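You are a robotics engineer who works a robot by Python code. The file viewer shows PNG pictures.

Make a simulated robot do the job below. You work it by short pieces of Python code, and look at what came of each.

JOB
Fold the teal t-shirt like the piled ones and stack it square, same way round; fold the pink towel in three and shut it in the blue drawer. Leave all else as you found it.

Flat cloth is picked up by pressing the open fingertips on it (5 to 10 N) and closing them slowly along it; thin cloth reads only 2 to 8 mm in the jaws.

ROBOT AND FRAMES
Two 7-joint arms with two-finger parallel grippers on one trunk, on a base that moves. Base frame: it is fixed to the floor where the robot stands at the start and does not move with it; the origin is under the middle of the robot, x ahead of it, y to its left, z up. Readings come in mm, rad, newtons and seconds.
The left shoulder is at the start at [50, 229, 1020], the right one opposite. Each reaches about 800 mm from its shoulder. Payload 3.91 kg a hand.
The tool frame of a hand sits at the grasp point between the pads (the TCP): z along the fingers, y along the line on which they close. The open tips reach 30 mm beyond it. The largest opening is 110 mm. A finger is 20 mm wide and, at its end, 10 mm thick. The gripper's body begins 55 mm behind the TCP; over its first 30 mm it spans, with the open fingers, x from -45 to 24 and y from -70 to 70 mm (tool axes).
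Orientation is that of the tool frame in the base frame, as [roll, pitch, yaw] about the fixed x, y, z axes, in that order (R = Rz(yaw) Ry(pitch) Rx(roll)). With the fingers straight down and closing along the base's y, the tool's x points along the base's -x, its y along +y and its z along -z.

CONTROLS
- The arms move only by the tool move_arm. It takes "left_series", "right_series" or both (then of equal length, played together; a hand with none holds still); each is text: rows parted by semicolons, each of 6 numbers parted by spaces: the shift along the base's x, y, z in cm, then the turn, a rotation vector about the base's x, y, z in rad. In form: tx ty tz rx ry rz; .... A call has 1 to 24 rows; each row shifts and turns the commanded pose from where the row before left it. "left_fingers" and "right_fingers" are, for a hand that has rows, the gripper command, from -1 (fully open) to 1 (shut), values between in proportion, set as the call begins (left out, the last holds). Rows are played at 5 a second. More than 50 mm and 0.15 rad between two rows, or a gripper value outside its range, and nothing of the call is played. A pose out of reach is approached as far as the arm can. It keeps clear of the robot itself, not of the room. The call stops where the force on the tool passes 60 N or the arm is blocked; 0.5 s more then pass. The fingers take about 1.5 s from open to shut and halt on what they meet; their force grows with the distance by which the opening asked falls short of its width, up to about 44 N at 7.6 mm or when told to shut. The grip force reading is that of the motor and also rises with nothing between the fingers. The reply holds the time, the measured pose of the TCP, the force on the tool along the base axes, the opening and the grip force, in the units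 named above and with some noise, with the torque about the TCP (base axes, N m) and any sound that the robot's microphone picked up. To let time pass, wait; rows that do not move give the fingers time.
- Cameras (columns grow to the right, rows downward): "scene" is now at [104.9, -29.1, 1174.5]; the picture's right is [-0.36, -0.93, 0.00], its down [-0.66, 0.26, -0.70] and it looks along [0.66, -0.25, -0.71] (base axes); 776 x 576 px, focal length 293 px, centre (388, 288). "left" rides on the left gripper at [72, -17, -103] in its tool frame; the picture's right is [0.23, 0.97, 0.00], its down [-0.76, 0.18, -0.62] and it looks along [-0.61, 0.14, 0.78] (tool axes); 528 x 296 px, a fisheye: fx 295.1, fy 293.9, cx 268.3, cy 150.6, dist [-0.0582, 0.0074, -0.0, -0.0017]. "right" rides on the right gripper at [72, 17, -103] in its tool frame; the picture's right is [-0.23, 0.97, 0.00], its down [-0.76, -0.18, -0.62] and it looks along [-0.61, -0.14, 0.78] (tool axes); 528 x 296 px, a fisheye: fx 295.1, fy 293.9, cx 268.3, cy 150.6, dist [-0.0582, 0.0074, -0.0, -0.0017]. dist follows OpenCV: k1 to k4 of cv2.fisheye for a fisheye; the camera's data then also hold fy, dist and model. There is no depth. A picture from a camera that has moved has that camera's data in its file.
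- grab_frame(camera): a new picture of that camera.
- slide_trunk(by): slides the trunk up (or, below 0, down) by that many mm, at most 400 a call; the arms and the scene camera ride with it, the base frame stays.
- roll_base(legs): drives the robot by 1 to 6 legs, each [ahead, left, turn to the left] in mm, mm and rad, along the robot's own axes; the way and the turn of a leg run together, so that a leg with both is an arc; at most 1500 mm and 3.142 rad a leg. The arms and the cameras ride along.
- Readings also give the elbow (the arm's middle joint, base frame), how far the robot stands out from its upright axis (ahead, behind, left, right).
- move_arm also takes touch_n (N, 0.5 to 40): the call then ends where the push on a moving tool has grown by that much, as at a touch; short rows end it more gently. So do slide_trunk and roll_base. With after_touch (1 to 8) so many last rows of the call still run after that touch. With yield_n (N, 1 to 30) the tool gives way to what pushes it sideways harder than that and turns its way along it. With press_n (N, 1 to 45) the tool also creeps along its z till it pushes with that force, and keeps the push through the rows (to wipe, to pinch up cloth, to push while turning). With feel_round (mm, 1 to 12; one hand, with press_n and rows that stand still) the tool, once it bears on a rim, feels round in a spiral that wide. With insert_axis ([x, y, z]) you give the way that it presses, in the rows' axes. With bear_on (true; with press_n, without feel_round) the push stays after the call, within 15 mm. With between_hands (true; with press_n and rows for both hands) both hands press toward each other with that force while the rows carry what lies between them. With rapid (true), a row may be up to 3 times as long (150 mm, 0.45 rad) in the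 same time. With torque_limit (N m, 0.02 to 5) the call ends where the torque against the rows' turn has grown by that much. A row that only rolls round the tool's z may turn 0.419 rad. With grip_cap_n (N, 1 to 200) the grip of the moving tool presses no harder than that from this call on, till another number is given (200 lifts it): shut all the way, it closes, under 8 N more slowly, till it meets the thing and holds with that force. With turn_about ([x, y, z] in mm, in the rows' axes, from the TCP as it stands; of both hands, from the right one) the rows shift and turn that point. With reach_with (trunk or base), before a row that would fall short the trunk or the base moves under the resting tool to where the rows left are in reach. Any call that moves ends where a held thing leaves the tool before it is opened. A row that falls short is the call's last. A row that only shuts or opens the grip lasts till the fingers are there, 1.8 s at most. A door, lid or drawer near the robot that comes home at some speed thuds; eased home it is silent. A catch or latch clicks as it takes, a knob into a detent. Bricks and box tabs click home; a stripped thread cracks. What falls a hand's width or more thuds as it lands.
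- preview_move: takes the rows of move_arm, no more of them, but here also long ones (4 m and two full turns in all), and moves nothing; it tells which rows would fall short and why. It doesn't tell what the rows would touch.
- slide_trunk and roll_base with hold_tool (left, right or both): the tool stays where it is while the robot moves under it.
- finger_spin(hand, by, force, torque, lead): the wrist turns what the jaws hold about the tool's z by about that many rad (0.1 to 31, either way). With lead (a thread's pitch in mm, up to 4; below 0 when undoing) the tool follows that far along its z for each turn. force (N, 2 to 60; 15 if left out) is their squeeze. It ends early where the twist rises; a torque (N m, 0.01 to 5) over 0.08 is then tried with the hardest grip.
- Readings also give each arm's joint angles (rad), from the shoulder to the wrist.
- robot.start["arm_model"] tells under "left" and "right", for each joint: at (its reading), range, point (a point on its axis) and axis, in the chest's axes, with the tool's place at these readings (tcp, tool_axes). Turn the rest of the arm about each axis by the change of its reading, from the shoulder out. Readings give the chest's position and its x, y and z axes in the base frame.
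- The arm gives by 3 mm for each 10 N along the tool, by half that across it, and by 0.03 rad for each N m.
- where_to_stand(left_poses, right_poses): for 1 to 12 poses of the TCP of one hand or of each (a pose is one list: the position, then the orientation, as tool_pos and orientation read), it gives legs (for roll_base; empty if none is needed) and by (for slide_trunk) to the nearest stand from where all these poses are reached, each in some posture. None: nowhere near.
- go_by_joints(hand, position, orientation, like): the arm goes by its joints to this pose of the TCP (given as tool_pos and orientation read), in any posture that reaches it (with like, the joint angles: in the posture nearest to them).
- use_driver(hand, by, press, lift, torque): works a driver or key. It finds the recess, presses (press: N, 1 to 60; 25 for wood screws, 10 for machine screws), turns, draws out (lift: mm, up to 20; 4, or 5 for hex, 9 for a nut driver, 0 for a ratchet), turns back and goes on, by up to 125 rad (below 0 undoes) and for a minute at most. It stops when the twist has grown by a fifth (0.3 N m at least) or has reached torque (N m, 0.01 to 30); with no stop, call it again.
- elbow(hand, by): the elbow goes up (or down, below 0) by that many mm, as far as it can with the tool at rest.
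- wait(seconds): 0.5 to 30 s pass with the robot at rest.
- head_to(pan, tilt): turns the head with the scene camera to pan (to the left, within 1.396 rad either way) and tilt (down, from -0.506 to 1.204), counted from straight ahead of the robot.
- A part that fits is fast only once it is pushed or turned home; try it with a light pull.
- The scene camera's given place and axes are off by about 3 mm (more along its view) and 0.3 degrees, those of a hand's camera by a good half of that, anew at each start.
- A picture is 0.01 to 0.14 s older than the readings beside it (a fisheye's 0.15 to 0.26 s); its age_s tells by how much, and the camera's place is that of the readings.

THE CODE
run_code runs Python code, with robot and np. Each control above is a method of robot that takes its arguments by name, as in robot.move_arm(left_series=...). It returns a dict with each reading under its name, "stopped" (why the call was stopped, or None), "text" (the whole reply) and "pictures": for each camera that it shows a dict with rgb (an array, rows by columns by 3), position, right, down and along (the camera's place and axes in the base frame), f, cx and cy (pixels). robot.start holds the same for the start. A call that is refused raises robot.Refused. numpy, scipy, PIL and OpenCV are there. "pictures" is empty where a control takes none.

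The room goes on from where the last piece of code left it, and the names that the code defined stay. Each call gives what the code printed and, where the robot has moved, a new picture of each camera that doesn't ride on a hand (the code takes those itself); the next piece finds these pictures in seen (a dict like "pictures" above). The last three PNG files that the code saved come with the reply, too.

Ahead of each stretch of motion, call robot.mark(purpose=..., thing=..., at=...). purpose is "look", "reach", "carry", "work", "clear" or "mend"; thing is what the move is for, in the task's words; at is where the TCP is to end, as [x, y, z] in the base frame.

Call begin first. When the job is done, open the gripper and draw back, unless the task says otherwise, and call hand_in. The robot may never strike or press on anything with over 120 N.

Request:
begin()

```text
The code runs in /workdir/runs/start0.
time: 0.0
left_tool_pos: [469.3, 37.3, 890.7]
left_orientation: [-3.136, -0.005, -3.138]
left_ft_force: [0.0, 0.0, 0.0]
left_ft_torque: [0.0, 0.0, 0.0]
left_grip_width: 109.9
left_grasp_force: 0.0
left_joint angles: [1.651, 0.332, -1.487, 1.541, 1.651, -1.681, 1.222]
left_elbow: [348.9, 310.9, 1045.9]
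right_tool_pos: [336.1, -339.9, 831.4]
right_orientation: [3.136, -0.009, -3.14]
right_ft_force: [0.0, 0.0, 0.0]
right_ft_torque: [0.0, 0.0, 0.0]
right_grip_width: 109.9
right_grasp_force: 0.1
right_joint angles: [0.588, 1.332, -0.487, 2.215, -1.655, 1.782, -2.384]
right_elbow: [110.0, -527.9, 961.1]
trunk travel left (down, up): [-240.0, 263.0]
robot x, y, heading: [-1.6, 2.2, 0.003]
stands out: [510.0, 300.0, 370.0, 600.0]
chest position: [-0.0, -0.0, 1019.7]
chest axes: [[1.0, 0.0, 0.0], [0.0, 1.0, 0.0], [0.0, 0.0, 1.0]]
head pan, tilt: [-0.367, 0.792]
at 0 s; pictures: scene
```

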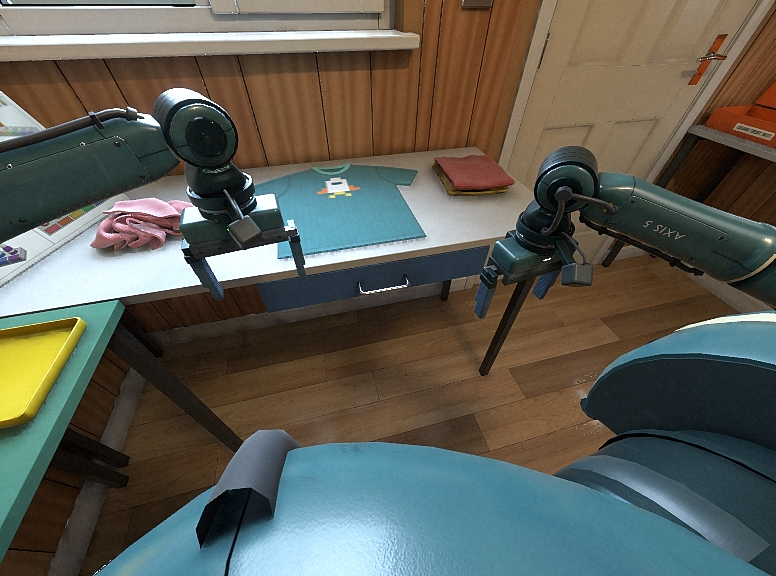

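```python
from PIL import Image
import cv2, json
print(robot.start.keys())
print({k:v for k,v in robot.start.items() if k not in('pictures','text')})
def save(p,name,scale=1,box=None):
    im=Image.fromarray(p['rgb'] if isinstance(p,dict) else p)
    if box: im=im.crop(box)
    if scale!=1: im=im.resize((int(im.width*scale),int(im.height*scale)),Image.LANCZOS)
    im.save(name)
r=robot.grab_frame(camera='scene'); S0=r['pictures']['scene']
print({k:v for k,v in S0.items() if k!='rgb'})
save(S0,'a.png',3,(60,120,560,340))
L0=robot.grab_frame(camera='left')['pictures']['left']; R0=robot.grab_frame(camera='right')['pictures']['right']
save(L0,'l.png',2); save(R0,'r.png',2)
print({k:v for k,v in L0.items() if k!='rgb'})
```

```text
dict_keys(['stopped', 'text', 'time', 'left_tool_pos', 'left_orientation', 'left_ft_force', 'left_ft_torque', 'left_grip_width', 'left_grasp_force', 'left_joint angles', 'left_elbow', 'right_tool_pos', 'right_orientation', 'right_ft_force', 'right_ft_torque', 'right_grip_width', 'right_grasp_force', 'right_joint angles', 'right_elbow', 'trunk travel left (down, up)', 'robot x, y, heading', 'stands out', 'chest position', 'chest axes', 'head pan, tilt', 'pictures', 'arm_model'])
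{'stopped': None, 'time': 0.0, 'left_tool_pos': [469.3, 37.3, 890.7], 'left_orientation': [-3.136, -0.005, -3.138], 'left_ft_force': [0.0, 0.0, 0.0], 'left_ft_torque': [0.0, 0.0, 0.0], 'left_grip_width': 109.9, 'left_grasp_force': 0.0, 'left_joint angles': [1.651, 0.332, -1.487, 1.541, 1.651, -1.681, 1.222], 'left_elbow': [348.9, 310.9, 1045.9], 'right_tool_pos': [336.1, -339.9, 831.4], 'right_orientation': [3.136, -0.009, -3.14], 'right_ft_force': [0.0, 0.0, 0.0], 'right_ft_torque': [0.0, 0.0, 0.0], 'right_grip_width': 109.9, 'right_grasp_force': 0.1, 'right_joint angles': [0.588, 1.332, -0.487, 2.215, -1.655, 1.782, -2.384], 'right_elbow': [110.0, -527.9, 961.1], 'trunk travel left (down, up)': [-240.0, 263.0], 'robot x, y, heading': [-1.6, 2.2, 0.003], 'stands out': [510.0, 300.0, 370.0, 600.0], 'chest position': [-0.0, -0.0, 1019.7], 'chest axes': [[1.0, 0.0, 0.0], [0.0, 1.0, 0.0], [0.0, 0.0, 1.0]], 'head pan, tilt': [-0.367, 0.792], 'arm_model': {'left': {'at': [1.65161, 0.33074, -1.48615, 1.54095, 1.65108, -1.68058, 1.2226], 'range': [[-1.15192, 2.96706], [-0.40143, 2.56563], [-2.56563, 2.56563], [0.03491, 2.51327], [-2.86234, 2.86234], [-2.00713, 2.00713], [-3.00197, 3.00197]], 'point': [[50.0, 164.6, 0.0], [50.0, 229.0, 0.0], [137.7, 259.2, 7.1], [348.5, 310.8, 25.9], [400.2, 228.4, 38.2], [470.3, 38.2, 61.1], [470.0, 37.9, 6.1]], 'axis': [[0.0, -1.0, 0.0], [-0.0808, 0.0, 0.9967], [-0.9427, -0.3248, -0.0764], [0.1078, -0.0799, -0.991], [-0.3437, 0.9323, -0.1126], [-0.9385, -0.3452, 0.0067], [0.0053, 0.0051, 1.0]], 'slides': [False, False, False, False, False, False, False], 'tcp': [469.3, 37.2, -128.9], 'tool_axes': [[-1.0, -0.0042, 0.0053], [-0.0042, 1.0, -0.0051], [-0.0053, -0.0051, -1.0]]}, 'right': {'at': [0.5873, 1.33256, -0.4866, 2.21482, -1.65387, 1.78233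, -2.38447], 'range': [[-1.15192, 2.96706], [-0.40143, 2.56563], [-2.56563, 2.56563], [0.03491, 2.51327], [-2.86234, 2.86234], [-2.00713, 2.00713], [-3.00197, 3.00197]], 'point': [[50.0, -164.6, 0.0], [50.0, -229.0, 0.0], [62.2, -319.4, -18.3], [110.3, -528.0, -58.7], [192.5, -477.8, -40.6], [337.6, -340.7, 1.6], [337.2, -340.5, -53.4]], 'axis': [[0.0, -1.0, 0.0], [-0.8324, 0.0, -0.5541], [0.1308, -0.9717, -0.1965], [-0.0866, -0.2086, 0.9741], [0.7113, 0.6717, 0.2071], [-0.6879, 0.7257, 0.0091], [-0.0084, 0.0045, -1.0]], 'slides': [False, False, False, False, False, False, False], 'tcp': [336.0, -339.9, -188.3], 'tool_axes': [[-1.0, -0.0016, 0.0084], [-0.0015, 1.0, 0.0046], [-0.0084, 0.0045, -1.0]]}}}
{'position': array([ 104.9,  -29.1, 1174.5]), 'right': array([-0.3586, -0.9335,  0.    ]), 'down': array([-0.6648,  0.2554, -0.7021]), 'along': array([ 0.6554, -0.2517, -0.7121]), 'f': 293.0, 'cx': 388.0, 'cy': 288.0, 'age_s': 0.103}
{'position': array([397.5,  20.7, 994.7]), 'right': array([-0.2317,  0.9728, -0.0044]), 'down': array([0.7644, 0.1849, 0.6177]), 'along': array([ 0.6017,  0.1397, -0.7865]), 'f': 295.1, 'cx': 268.3, 'cy': 150.6, 'fy': 293.9, 'dist': array([-0.0582,  0.0074, -0.    , -0.0017]), 'model': 'fisheye', 'age_s': 0.245}
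at 0 s; pictures: a.png, l.png, r.png
```

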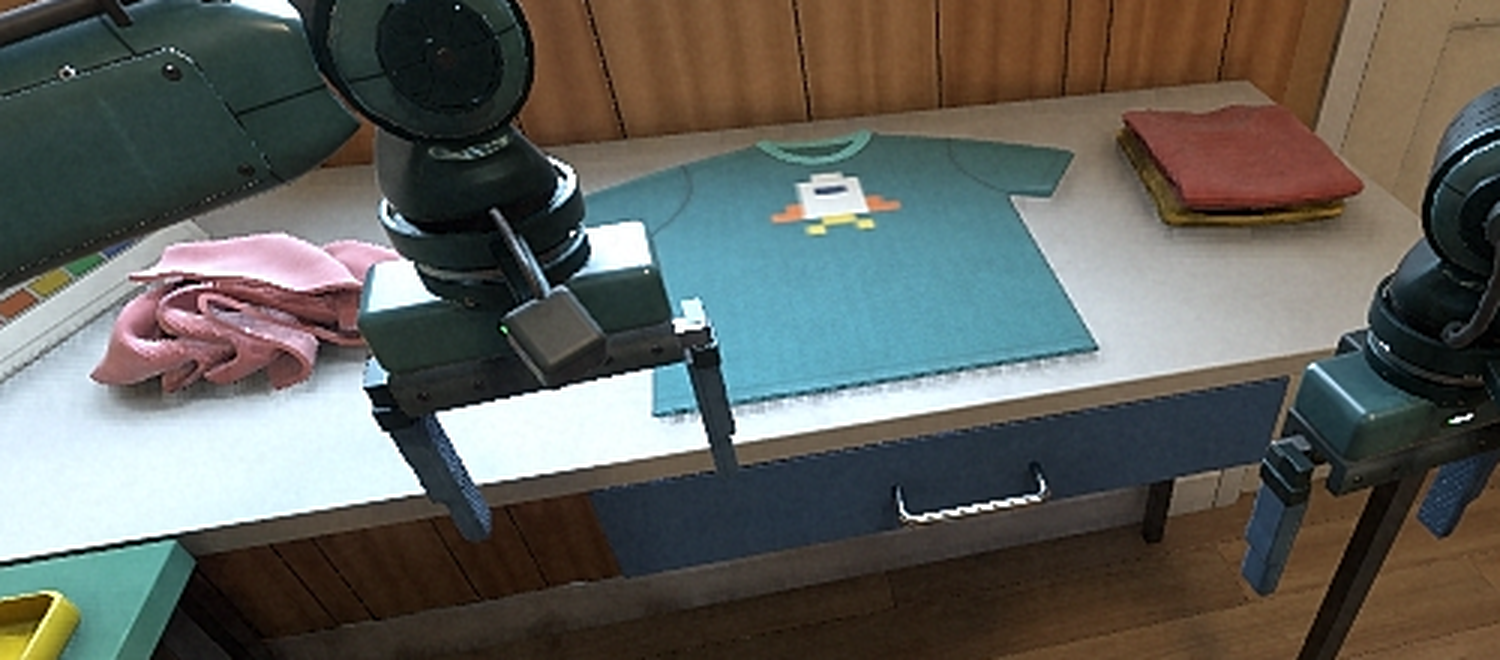

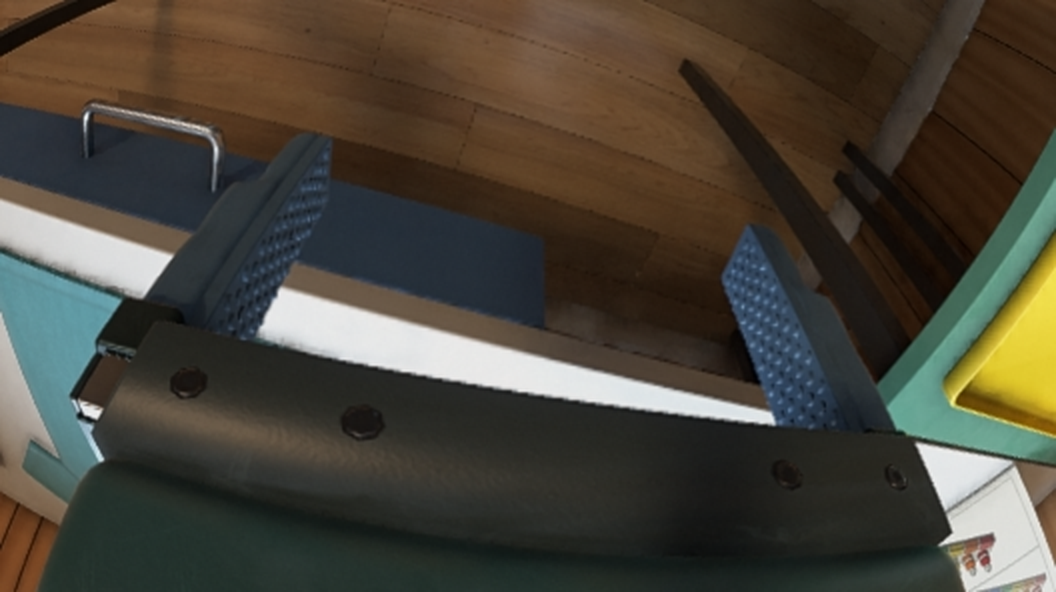

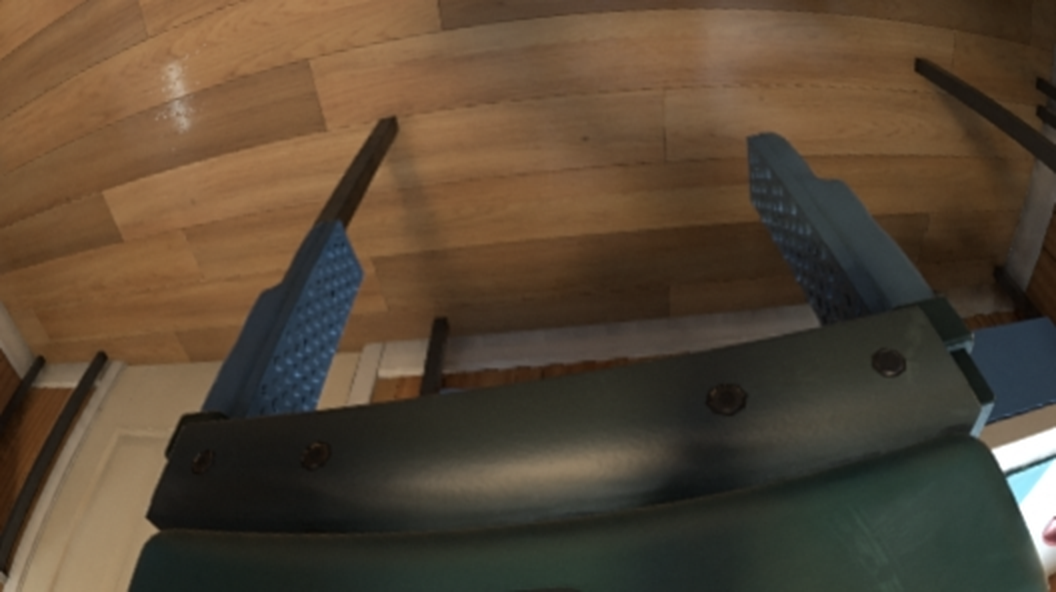

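```python
def ray(p,u,v):
    if p.get('model')=='fisheye':
        K=np.array([[p['f'],0,p['cx']],[0,p['fy'],p['cy']],[0,0,1]])
        q=cv2.fisheye.undistortPoints(np.array([[[u,v]]],float),K,np.array(p['dist'],float))[0,0]
    else: q=[(u-p['cx'])/p['f'],(v-p['cy'])/p['f']]
    d=q[0]*np.array(p['right'])+q[1]*np.array(p['down'])+np.array(p['along'])
    return np.array(p['position'],float),d/np.linalg.norm(d)
def proj(p,X):
    X=np.asarray(X,float); D=X-np.array(p['position'])
    x=D@np.array(p['right']); y=D@np.array(p['down']); z=D@np.array(p['along'])
    if p.get('model')=='fisheye':
        r=np.hypot(x,y)+1e-9; th=np.arctan2(r,z); k=p['dist']
        td=th*(1+k[0]*th**2+k[1]*th**4+k[2]*th**6+k[3]*th**8)
        td=np.where(th>1.35,10,td)
        return np.stack([p['cx']+p['f']*td*x/r,p['cy']+p['fy']*td*y/r],-1)
    z=np.where(z>1,z,1e-3)
    return np.stack([p['cx']+p['f']*x/z,p['cy']+p['f']*y/z],-1)
def hit(p,u,v,z):
    o,d=ray(p,u,v); return o+d*(z-o[2])/d[2]
def tri(*obs):
    A=np.zeros((3,3));b=np.zeros(3);rs=[]
    for p,u,v in obs:
        o,d=ray(p,u,v);M=np.eye(3)-np.outer(d,d);A+=M;b+=M@o;rs.append((o,M))
    X=np.linalg.solve(A,b); return X.round(1),[round(float(np.linalg.norm(M@(X-o))),1) for o,M in rs]
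def ortho(p,z,xr,yr,s=1.5,name=None,grid=50):
    xs=np.arange(xr[1],xr[0],-1/s); ys=np.arange(yr[1],yr[0],-1/s)
    X,Y=np.meshgrid(xs,ys,indexing='ij'); uv=proj(p,np.stack([X,Y,np.full_like(X,z)],-1)).astype(np.float32)
    im=cv2.remap(p['rgb'],uv[...,0],uv[...,1],cv2.INTER_CUBIC).copy()
    if grid:
        ov=im.copy()
        for x in range(int(np.ceil(xr[0]/grid))*grid,int(xr[1]),grid):
            r=int(round((xr[1]-x)*s)); cv2.line(ov,(0,r),(im.shape[1],r),(255,255,0),1); cv2.putText(im,str(x),(2,r-2),0,0.42,(255,0,0),1); cv2.putText(ov,str(x),(2,r-2),0,0.42,(255,0,0),1)
        for y in range(int(np.ceil(yr[0]/grid))*grid,int(yr[1]),grid):
            c=int(round((yr[1]-y)*s)); cv2.line(ov,(c,0),(c,im.shape[0]),(255,255,0),1); cv2.putText(im,str(y),(c+2,12),0,0.42,(255,0,0),1); cv2.putText(ov,str(y),(c+2,12),0,0.42,(255,0,0),1)
        im=cv2.addWeighted(im,0.7,ov,0.3,0)
    if name: Image.fromarray(im).save(name)
    return im
a=lambda x,y:(60+x/3-0.33,120+y/3-0.33)
l=lambda x,y:(x/2-.25,y/2-.25)
print('handle L root',tri((S0,*a(897,487)),(L0,*l(214,190))))
print('handle R root',tri((S0,*a(1035,465)),(L0,*l(87,155))))
print('handle L corner',tri((S0,*a(905,519)),(L0,*l(217,133))))
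print('handle R corner',tri((S0,*a(1044,495)),(L0,*l(90,105))))
print('drawer BL',tri((S0,*a(623,577)),(L0,*l(543,237))))
print('green corner',tri((S0,*a(178,541)),(L0,*l(884,402))))
print('shirt hem R',tri((S0,*a(1098,350)),(L0,*l(0,255))))
```

```text
handle L root (array([ 576.9, -139.1,  708.7]), [1.2, 1.2])
handle R root (array([ 562.6, -247.2,  709.4]), [2.2, 2.2])
handle L corner (array([ 535.4, -132.7,  715.3]), [0.4, 0.4])
handle R corner (array([ 525.5, -238.2,  712. ]), [0.8, 0.8])
drawer BL (array([588.6,  69.4, 677.3]), [0.8, 0.8])
green corner (array([573.9, 272. , 804.9]), [5.8, 5.8])
shirt hem R (array([ 626. , -327.6,  756.4]), [3.1, 3.1])
at 0 s; pictures: none, as the robot has not moved
```

```python
for z in (740,750,760,770,780):
    A=np.array([hit(S0,*a(*q),z) for q in [(200,533),(500,478),(900,413),(1300,354)]]); B=np.array([hit(L0,*l(*q),z) for q in [(285,288),(500,354),(760,408),(10,202),(170,255)]])
    c=np.polyfit(A[:,1],A[:,0],1); print(z,c.round(3),(B[:,0]-np.polyval(c,B[:,1])).round(1),B[:,1].round())
ortho(S0,762,(450,1250),(-850,650),1.0,'o.png',100);
```

```text
740 [1.1700e-01 6.3619e+02] [-10.   -6.4 -16.3  -6.5  -7.8] [ -79.   54.  238. -319. -160.]
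750 [1.1700e-01 6.2404e+02] [ -7.   -3.5 -13.   -3.6  -4.8] [ -75.   52.  230. -306. -153.]
760 [1.17000e-01 6.11891e+02] [-3.9 -0.5 -9.7 -0.6 -1.9] [ -71.   51.  221. -293. -146.]
770 [1.17000e-01 5.99741e+02] [-0.8  2.4 -6.3  2.3  1.1] [ -67.   50.  213. -279. -139.]
780 [1.17000e-01 5.87592e+02] [ 2.3  5.3 -3.   5.2  4.1] [ -63.   49.  204. -266. -132.]
at 0 s; pictures: o.png
```

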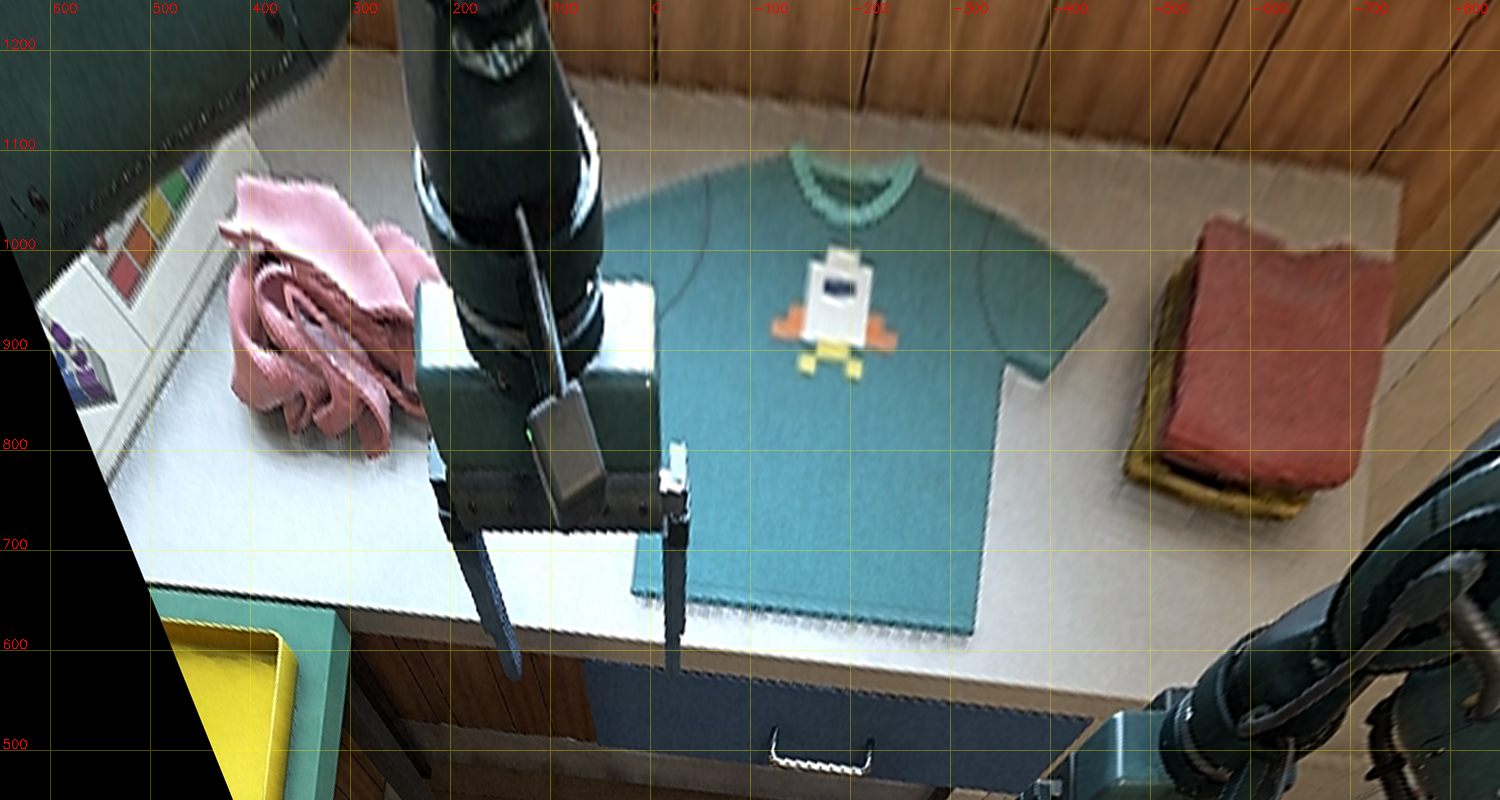

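```python
def show(r,keys=None):
    for k in ['stopped','time','left_tool_pos','left_orientation','left_ft_force','left_grip_width','left_grasp_force','left_elbow','right_tool_pos','right_orientation','right_ft_force','right_grip_width','right_grasp_force','right_elbow','robot x, y, heading','stands out','chest position']:
        if k in r and (keys is None or any(q in k for q in keys) or k=='stopped'): print(k,r[k],end='; ')
    print()
robot.mark(purpose='look',thing='teal t-shirt and the pile',at=[336,-340,1011])
r=robot.slide_trunk(by=180); show(r); ST=r
S1=robot.grab_frame(camera='scene')['pictures']['scene']
L1=robot.grab_frame(camera='left')['pictures']['left']; R1=robot.grab_frame(camera='right')['pictures']['right']
save(S1,'a.png',3,(60,160,560,380)); save(L1,'l.png',2); save(R1,'r.png',2)
```

```text
stopped None; time 2.9; left_tool_pos [469.5, 37.0, 1069.6]; left_orientation [-3.136, -0.005, -3.138]; left_ft_force [-0.1, 0.2, 0.1]; left_grip_width 109.9; left_grasp_force 0.0; left_elbow [349.2, 310.9, 1225.1]; right_tool_pos [336.2, -339.6, 1010.7]; right_orientation [3.136, -0.009, -3.14]; right_ft_force [0.0, 0.1, 0.0]; right_grip_width 109.9; right_grasp_force 0.1; right_elbow [111.1, -528.1, 1139.9]; robot x, y, heading [-1.6, 2.2, 0.003]; stands out [510.0, 300.0, 370.0, 600.0]; chest position [0.2, -0.0, 1199.7];
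at 3 s; pictures: scene, a.png, l.png, r.png
```

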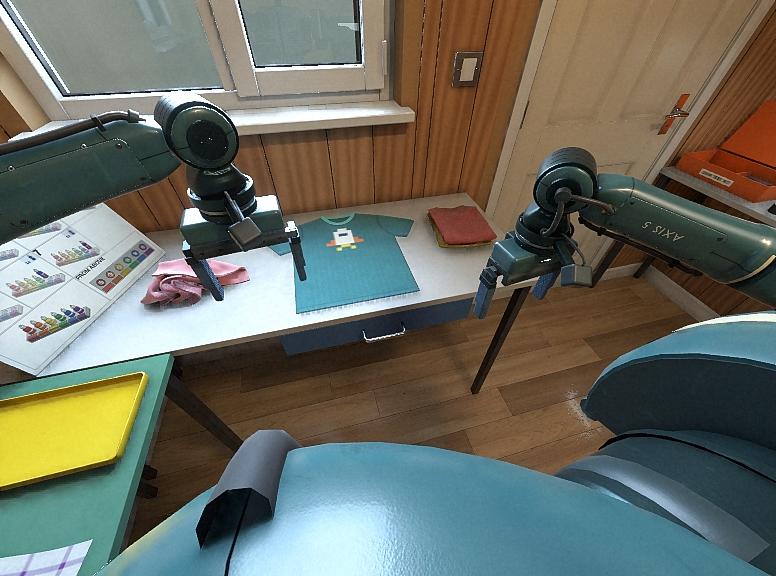

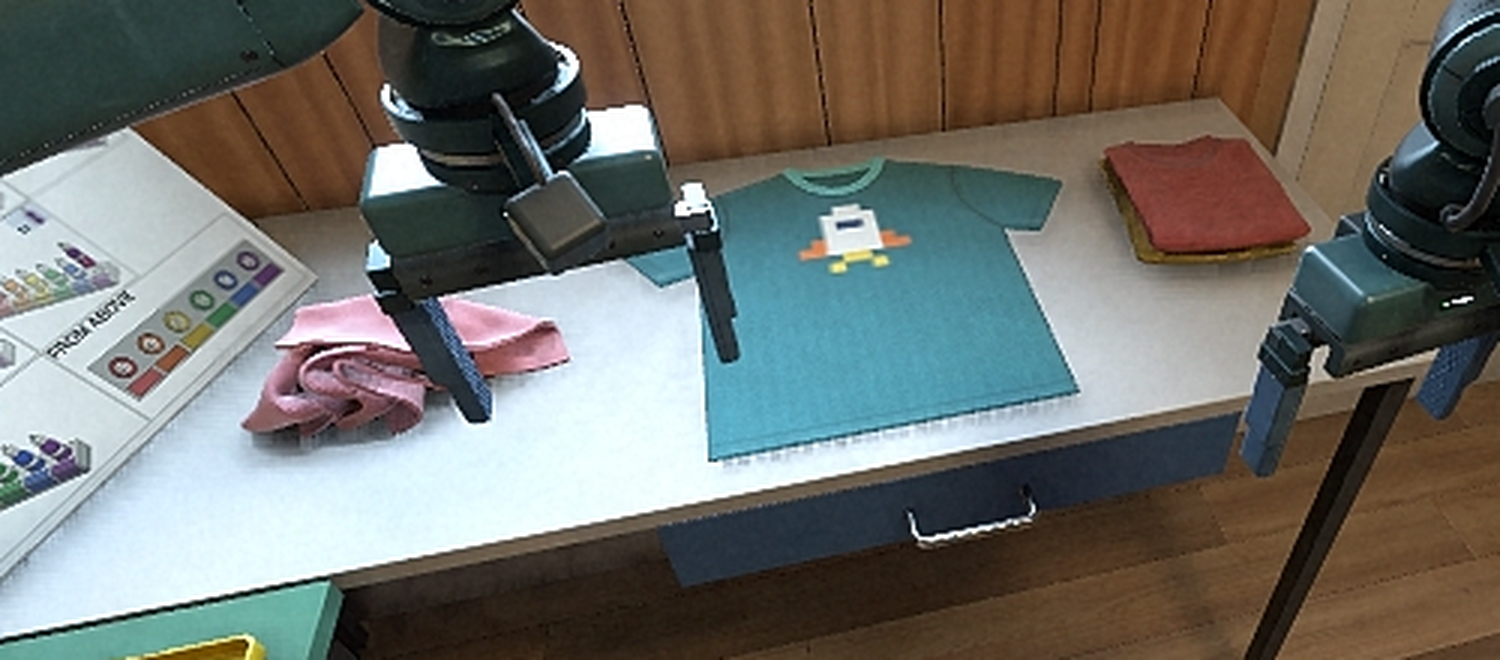

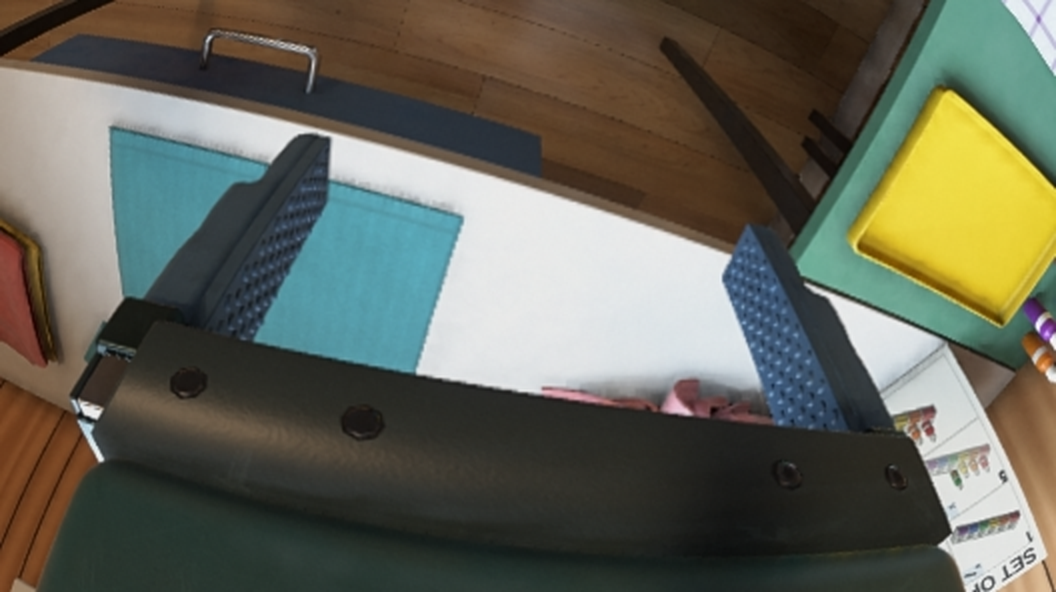

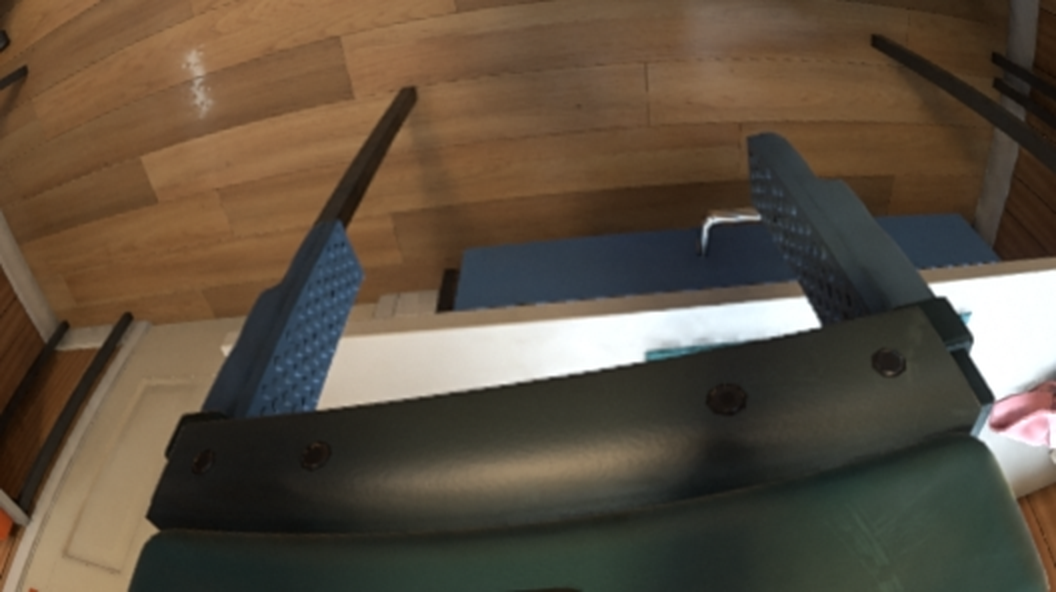

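```python
b=lambda x,y:(60+x/3-0.33,160+y/3-0.33)
print('hem R',tri((S0,*a(1098,350)),(S1,*b(1080,393)),(L1,*l(111,127)),(R1,*l(644,352))))
print('hem L',tri((S0,*a(653,414)),(S1,*b(710,460)),(L1,*l(463,216))))
print('hem R scene only',tri((S0,*a(1098,350)),(S1,*b(1080,393))))
print('hem L scene only',tri((S0,*a(653,414)),(S1,*b(710,460))))
print('sleeve R',tri((S0,*a(1075,152)),(S1,*b(1062,181))))
print('table far R',tri((S0,*a(1248,81)),(S1,*b(1218,98))))
print('green',tri((S0,*a(178,541)),(S1,*b(330,581)),(L1,*l(800,275))))
print('drawer BL',tri((S0,*a(623,577)),(S1,*b(683,587)),(L0,*l(543,237)),(L1,*l(541,138)),(R1,*l(960,213))))
print('drawer BR',tri((S1,*b(1224,472)),(L1,*l(80,34)),(R1,*l(464,249))))
print('handle L corner',tri((S0,*a(905,519)),(L0,*l(217,133)),(S1,*b(922,545)),(L1,*l(314,53))))
print('handle R corner',tri((S0,*a(1044,495)),(L0,*l(90,105)),(S1,*b(1033,519)),(L1,*l(211,35)),(R1,*l(708,218))))
print('handle R root',tri((S0,*a(1035,465)),(L0,*l(87,155)),(L1,*l(204,66)),(R1,*l(703,255))))
print('leg foot',hit(S1,475,391,0),hit(S0,484,373,0))
print('sill corner',tri((S0,419,35),(S1,415,110)), tri((S0,418,47),(S1,414,121)))
print('poster corner',tri((S0,*a(205,238)),(S1,*b(318,277))))
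print('pile near-left top',tri((S0,*a(1182,206)),(S1,*b(1160,250))), 'near right',tri((S0,*a(1362,190)),(S1,*b(1310,232)),(L1,*l(45,365))))
ortho(S1,780,(450,1250),(-850,650),1.0,'o.png',100);
```

```text
hem R (array([ 594.5, -311.4,  777.9]), [1.3, 1.3, 4.5, 3.9])
hem L (array([625.7,  16. , 787.7]), [0.5, 0.9, 0.5])
hem R scene only (array([ 595.3, -310.4,  777.4]), [0.0, 0.0])
hem L scene only (array([631. ,  16.7, 783.2]), [0.2, 0.2])
sleeve R (array([ 919.5, -441.5,  779.1]), [1.2, 1.2])
table far R (array([1040. , -731.5,  772.9]), [1.4, 1.4])
green (array([610.3, 299.1, 786.4]), [4.3, 1.2, 4.9])
drawer BL (array([594.8,  70.7, 668.1]), [2.2, 1.6, 0.8, 2.3, 4.7])
drawer BR (array([ 537.6, -454. ,  665.3]), [1.9, 4.6, 5.0])
handle L corner (array([ 536.8, -135.2,  712. ]), [2.4, 0.6, 2.8, 2.9])
handle R corner (array([ 525.5, -238.9,  710.5]), [0.9, 1.5, 2.3, 4.8, 5.3])
handle R root (array([ 559.1, -246.3,  711.3]), [1.6, 4.0, 2.3, 3.9])
leg foot [ 550.00092591 -649.30714421    0.        ] [ 547.42617807 -649.14904131    0.        ]
sill corner (array([1054.5, -484.7, 1090.1]), [0.4, 0.4]) (array([1024.3, -469.1, 1068.3]), [0.3, 0.3])
poster corner (array([1020.8,  358.3,  786.1]), [1.3, 1.3])
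pile near-left top (array([ 732.7, -461.9,  802.8]), [2.9, 2.9]) near right (array([ 689.9, -500.9,  868.5]), [84.4, 81.6, 164.9])
at 3 s; pictures: o.png
```

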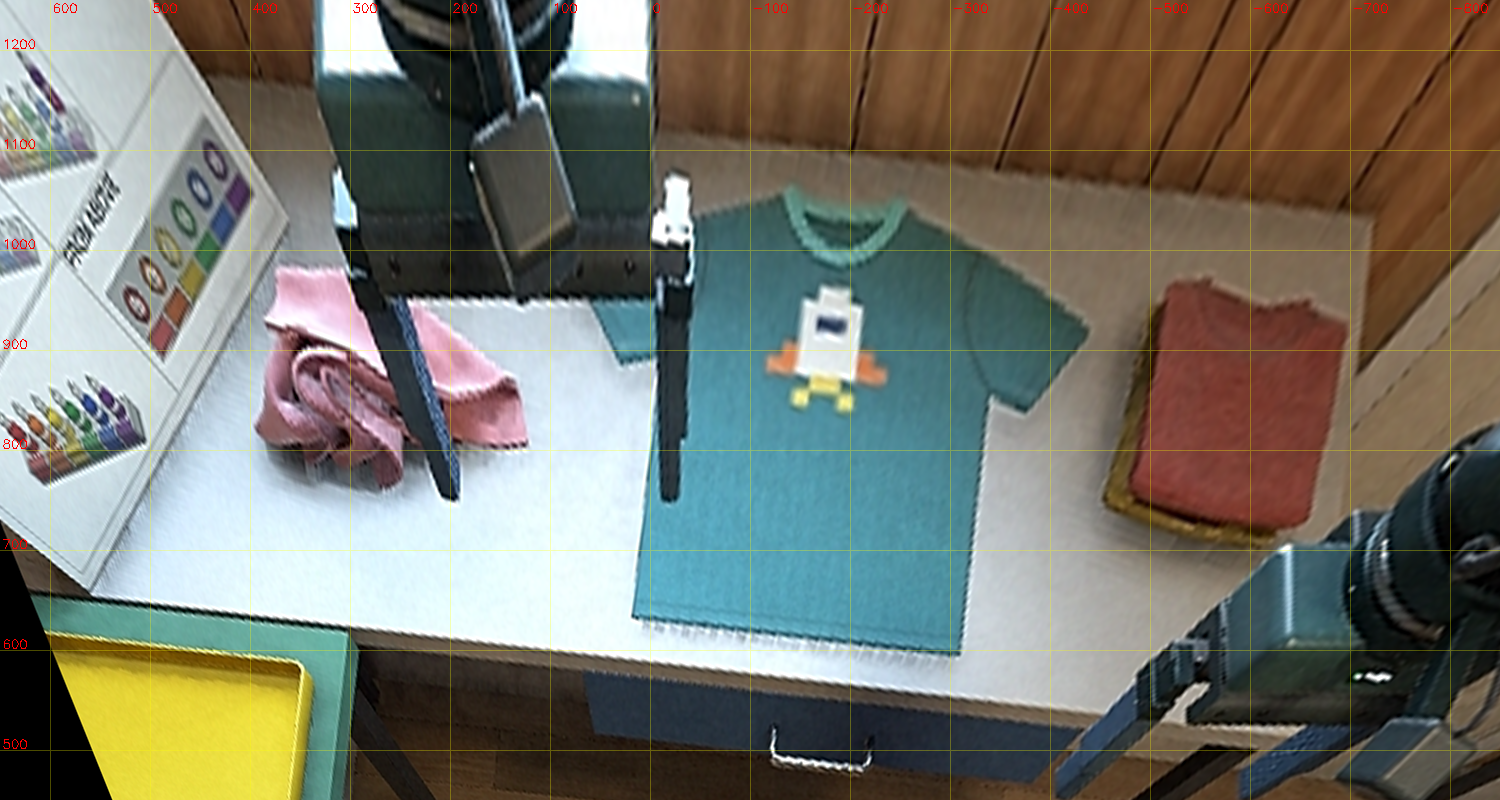

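```python
from scipy.spatial.transform import Rotation as Rot, Slerp
from scipy.interpolate import CubicSpline, PchipInterpolator
TH=-0.115; TO=np.array([573.,-143.,0.]); RT=Rot.from_euler('z',TH)
def W(u,v,z): return TO+RT.apply([u,v,z])
def T(X): return RT.inv().apply(np.asarray(X,float)-TO)
DOWN=Rot.from_matrix(np.diag([-1.,1,-1]))
def ori(yaw=0,fwd=0,left=0):
    # fingers down, yawed about z, then tips leaned forward (+u) / to the left (+v), table axes; degrees
    return RT*Rot.from_rotvec(np.radians([left,-fwd,0]))*Rot.from_euler('z',np.radians(yaw))*DOWN
def pose(h): return np.array(ST[h+'_tool_pos'],float),Rot.from_euler('xyz',ST[h+'_orientation'])
def path(h,wps,n=None,step=42,astep=0.125,start=None,ease=True):
    p0,r0=start or pose(h)
    P=np.array([p0]+[w[0] for w in wps]); Rs=Rot.concatenate([r0]+[w[1] for w in wps])
    d=np.maximum(np.maximum(np.linalg.norm(np.diff(P,axis=0),axis=1)/step,(Rs[1:]*Rs[:-1].inv()).magnitude()/astep),1e-3)
    s=np.r_[0,np.cumsum(d)]
    if n is None: return s[-1]
    t=np.linspace(0,1,n+1)
    if ease and n>3: t=0.85*t+0.15*(3*t**2-2*t**3)
    t=np.clip(t*s[-1],0,s[-1])
    return PchipInterpolator(s,P)(t),Slerp(s,Rs)(t)
def rows(P,Rs):
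    dp=np.diff(P,axis=0)/10; dr=(Rs[1:]*Rs[:-1].inv()).as_rotvec()
    return [' '.join('%.3f'%x for x in p)+' '+' '.join('%.4f'%x for x in q) for p,q in zip(dp,dr)]
def plan(L=None,R=None,n=None,step=42,astep=0.125,hold=0):
    hs={h:w for h,w in (('left',L),('right',R)) if w}
    n=n or max(1,int(np.ceil(max(path(h,w,None,step,astep) for h,w in hs.items()))))
    while True:
        pr={h:path(h,w,n,step,astep) for h,w in hs.items()}
        if all(np.linalg.norm(np.diff(P,axis=0),axis=1).max()<49.5 and (Rs[1:]*Rs[:-1].inv()).magnitude().max()<0.148 for P,Rs in pr.values()): break
        n+=1
    return {h+'_series':rows(*pr[h])+['0 0 0 0 0 0']*hold for h in hs}
def prev(L=None,R=None,**k):
    pl=plan(L,R,**k); n=len(list(pl.values())[0])
    if n>24: pl=None; hs={h:w for h,w in (('left',L),('right',R)) if w}; pl={h+'_series':rows(*path(h,w,24)) for h,w in hs.items()}
    r=robot.preview_move(**{k:'; '.join(v) for k,v in pl.items()}); print('rows',n,r['text'][:900]); return r
def go(L=None,R=None,lf=None,rf=None,n=None,step=42,astep=0.125,hold=0,quiet=False,**kw):
    global ST
    pl=plan(L,R,n,step,astep,hold); N=len(list(pl.values())[0]); k=int(np.ceil(N/24)); m=int(np.ceil(N/k))
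    for i in range(0,N,m):
        arg={q:'; '.join(v[i:i+m]) for q,v in pl.items()}
        if lf is not None: arg['left_fingers']=lf
        if rf is not None: arg['right_fingers']=rf
        r=robot.move_arm(**arg,**kw); ST=r
        if r['stopped']: break
    if not quiet: rep(r)
    return r
def rep(r=None):
    r=r or ST
    print('t',r['time'],'stopped:',r['stopped'])
    for h in ('left','right'):
        print(' ',h,'T',T(r[h+'_tool_pos']).round(1),'F',r[h+'_ft_force'],'w',r[h+'_grip_width'],'g',r[h+'_grasp_force'],'elb',T(r[h+'_elbow']).round(),'q',np.round(r[h+'_joint angles'],2))
    extra=[x for x in r['text'].split('\n') if x.split(':')[0] not in r or 'sound' in x]
    if extra: print('  ',extra)
def fg(w): return float(np.clip(1-2*w/110,-1,1))
def grab(c): return robot.grab_frame(camera=c)['pictures'][c]
def inT(p):
    q=dict(p); q['position']=T(p['position'])
    for k in ('right','down','along'): q[k]=RT.inv().apply(np.array(p[k],float))
    return q
def base_to(u,v,hd=0,**kw):
    global ST
    x,y,h=ST['robot x, y, heading']; tg=W(u,v,0); dh=TH+hd-h
    d=Rot.from_euler('z',-(h+dh/2)).apply(tg-[x,y,0]); k=1 if abs(dh)<1e-4 else (dh/2)/np.sin(dh/2)
    r=robot.roll_base(legs=[[float(d[0]*k),float(d[1]*k),float(dh)]],**kw); ST=r
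    x,y,h=r['robot x, y, heading']; print('base',T([x,y,0]).round(1),round(h-TH,3),r['stands out']); rep(r); return r
robot.mark(purpose='reach',thing='teal t-shirt',at=list(W(150,-380,1010)))
base_to(-320,-40)
```

```text
base [-319.5  -44.9    0. ] 0.005 [510.0, 300.0, 370.0, 600.0]
t 5.2 stopped: None
  left T [ 151.3   -3.3 1070.6] F [0.0, 0.1, -0.1] w 109.9 g 0.1 elb [  29.  270. 1226.] q [ 1.65  0.33 -1.49  1.54  1.65 -1.68  1.22]
  right T [  19.6 -380.7 1011.3] F [0.0, -0.1, 0.0] w 109.9 g 0.0 elb [-205. -569. 1140.] q [ 0.58  1.33 -0.48  2.22 -1.66  1.78 -2.38]
at 5 s; pictures: scene
```

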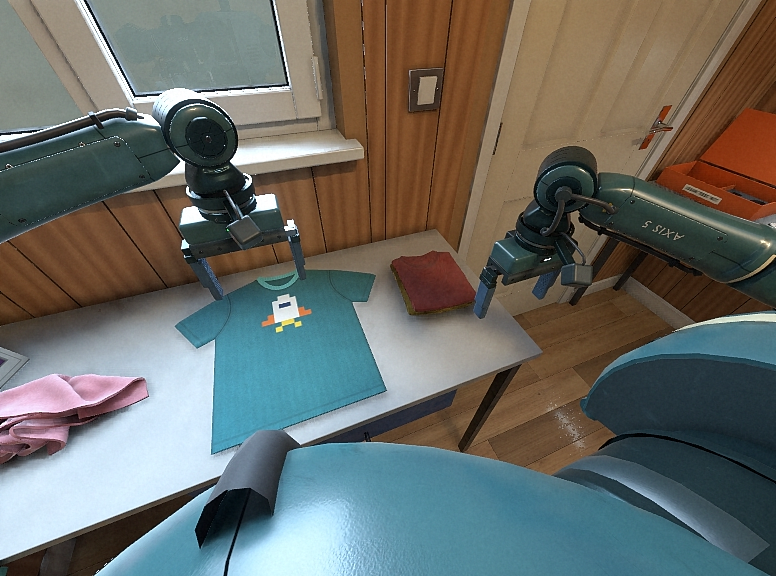

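```python
def avg(c,n=4):
    ps=[grab(c) for i in range(n)]; p=dict(ps[-1]); p['rgb']=np.mean([q['rgb'] for q in ps],0).round().astype(np.uint8); return p
S2=avg('scene',6)
ortho(inT(S2),781,(-50,580),(-620,380),1.5,'o.png',50)
save(S2,'a.png',8,(380,235,500,330))
c=lambda x,y:(380+x/8-.44,235+y/8-.44)
print('hemR',tri((S0,*a(1098,350)),(S1,*b(1080,393)),(S2,386,390)))
print('sleeve R',tri((S0,*a(1075,152)),(S1,*b(1062,181)),(S2,376.5,274.5)))
print('table far R',tri((S0,*a(1248,81)),(S1,*b(1218,98)),(S2,436,229)))
s=tri((S0,419,35),(S1,415,110),(S2,364,147)); print('sill',s,T(s[0]))
```

```text
hemR (array([ 599.5, -312.5,  773.6]), [0.5, 0.7, 0.6])
sleeve R (array([ 924.6, -445.2,  775.9]), [0.5, 2.2, 1.9])
table far R (array([1042.8, -733.9,  771.5]), [1.1, 1.7, 0.5])
sill (array([1033.8, -475.3, 1092.8]), [1.3, 2.9, 2.3]) [ 495.88664117 -277.22981282 1092.8       ]
at 5 s; pictures: o.png, a.png
```

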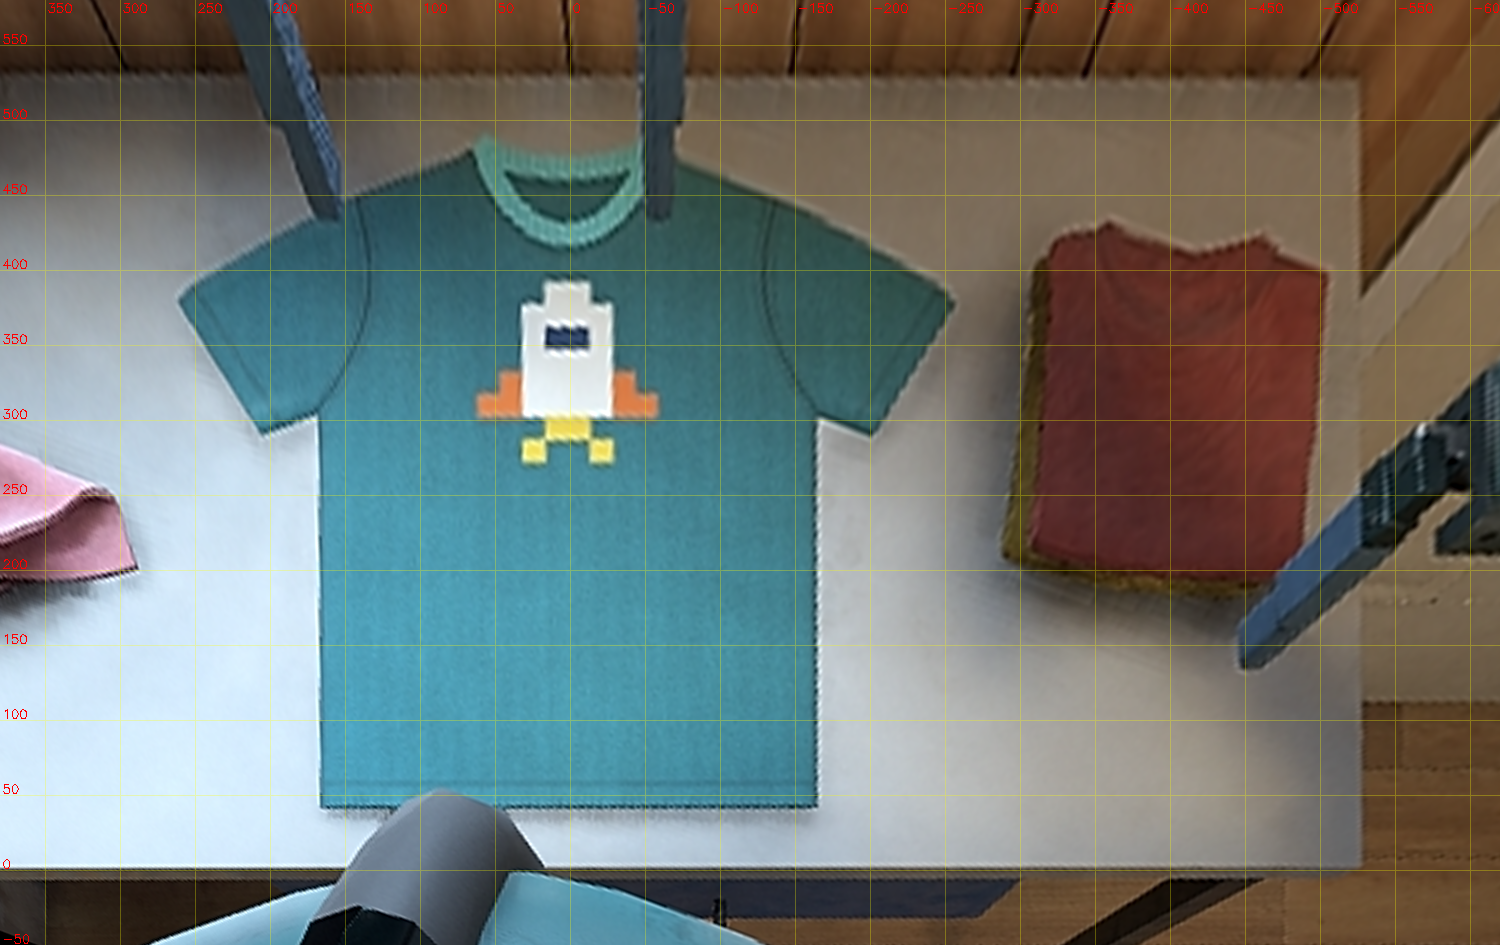

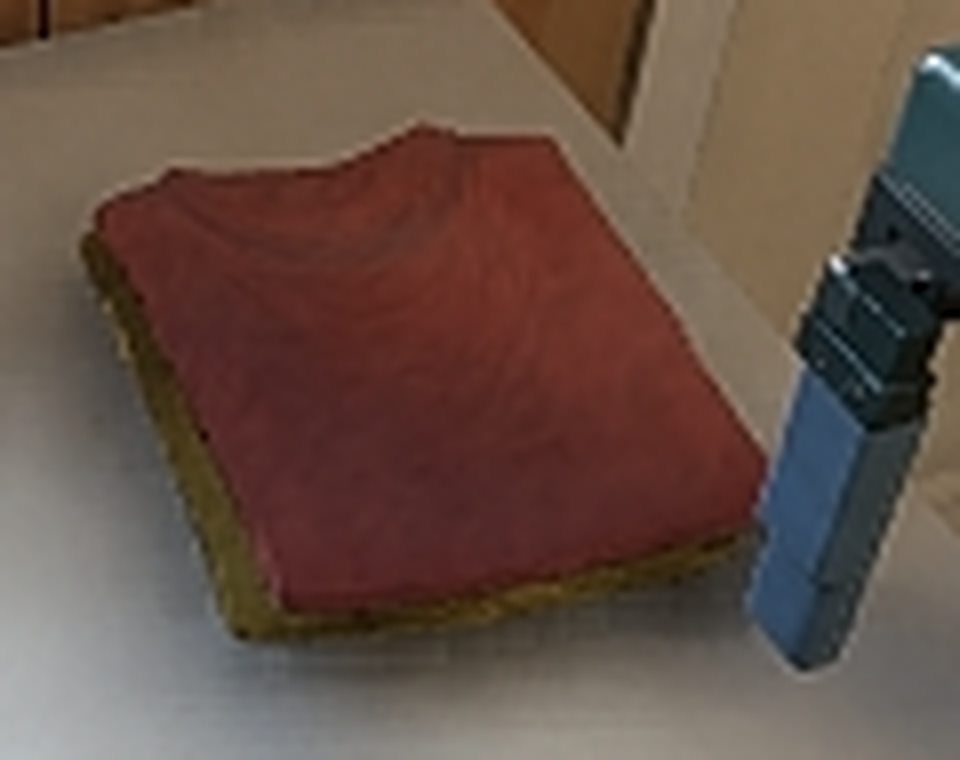

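```python
Lw=[(W(20,190,1060),ori(-100,0,-18))]; Rw=[(W(195,-375,985),ori(0,12,0))]
prev(Lw,Rw)
```

```text
rows 15 every row is in reach
at 5 s; pictures: scene
```

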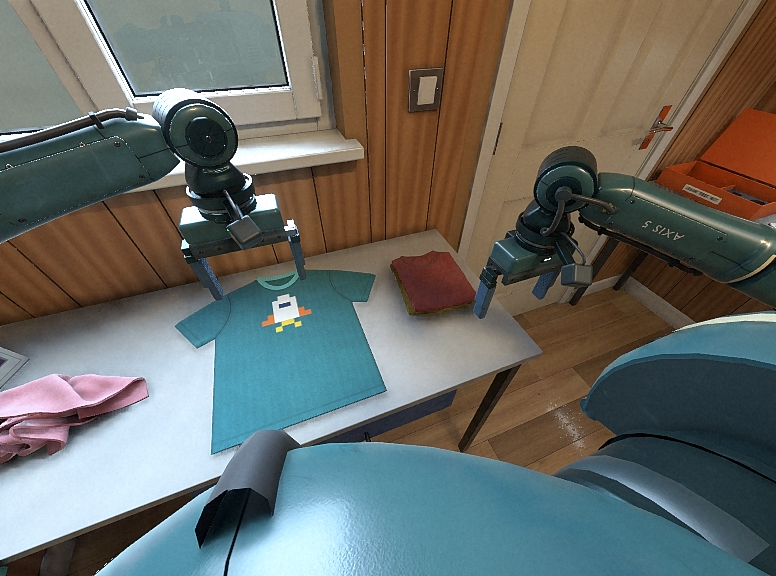

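```python
robot.mark(purpose='look',thing='the piled shirts',at=list(Rw[-1][0]))
go(Lw,Rw)
robot.wait(seconds=0.5) if False else None
L2=avg('left',3); L2=avg('left',3); R2=avg('right',5)
save(L2,'l.png',2); save(R2,'r.png',3)
```

```text
t 8.6 stopped: None
  left T [  19.9  189.9 1059.8] F [-0.1, 0.0, 0.4] w 109.9 g 0.0 elb [-167.  480. 1192.] q [ 1.44  1.3  -1.27  2.26  1.83 -1.46 -0.78]
  right T [ 194.7 -375.1  984.8] F [0.2, 0.4, 0.0] w 109.9 g 0.1 elb [-100. -508. 1087.] q [ 0.9   0.92 -0.72  1.68 -2.05  1.7  -2.62]
at 9 s; pictures: scene, l.png, r.png
```

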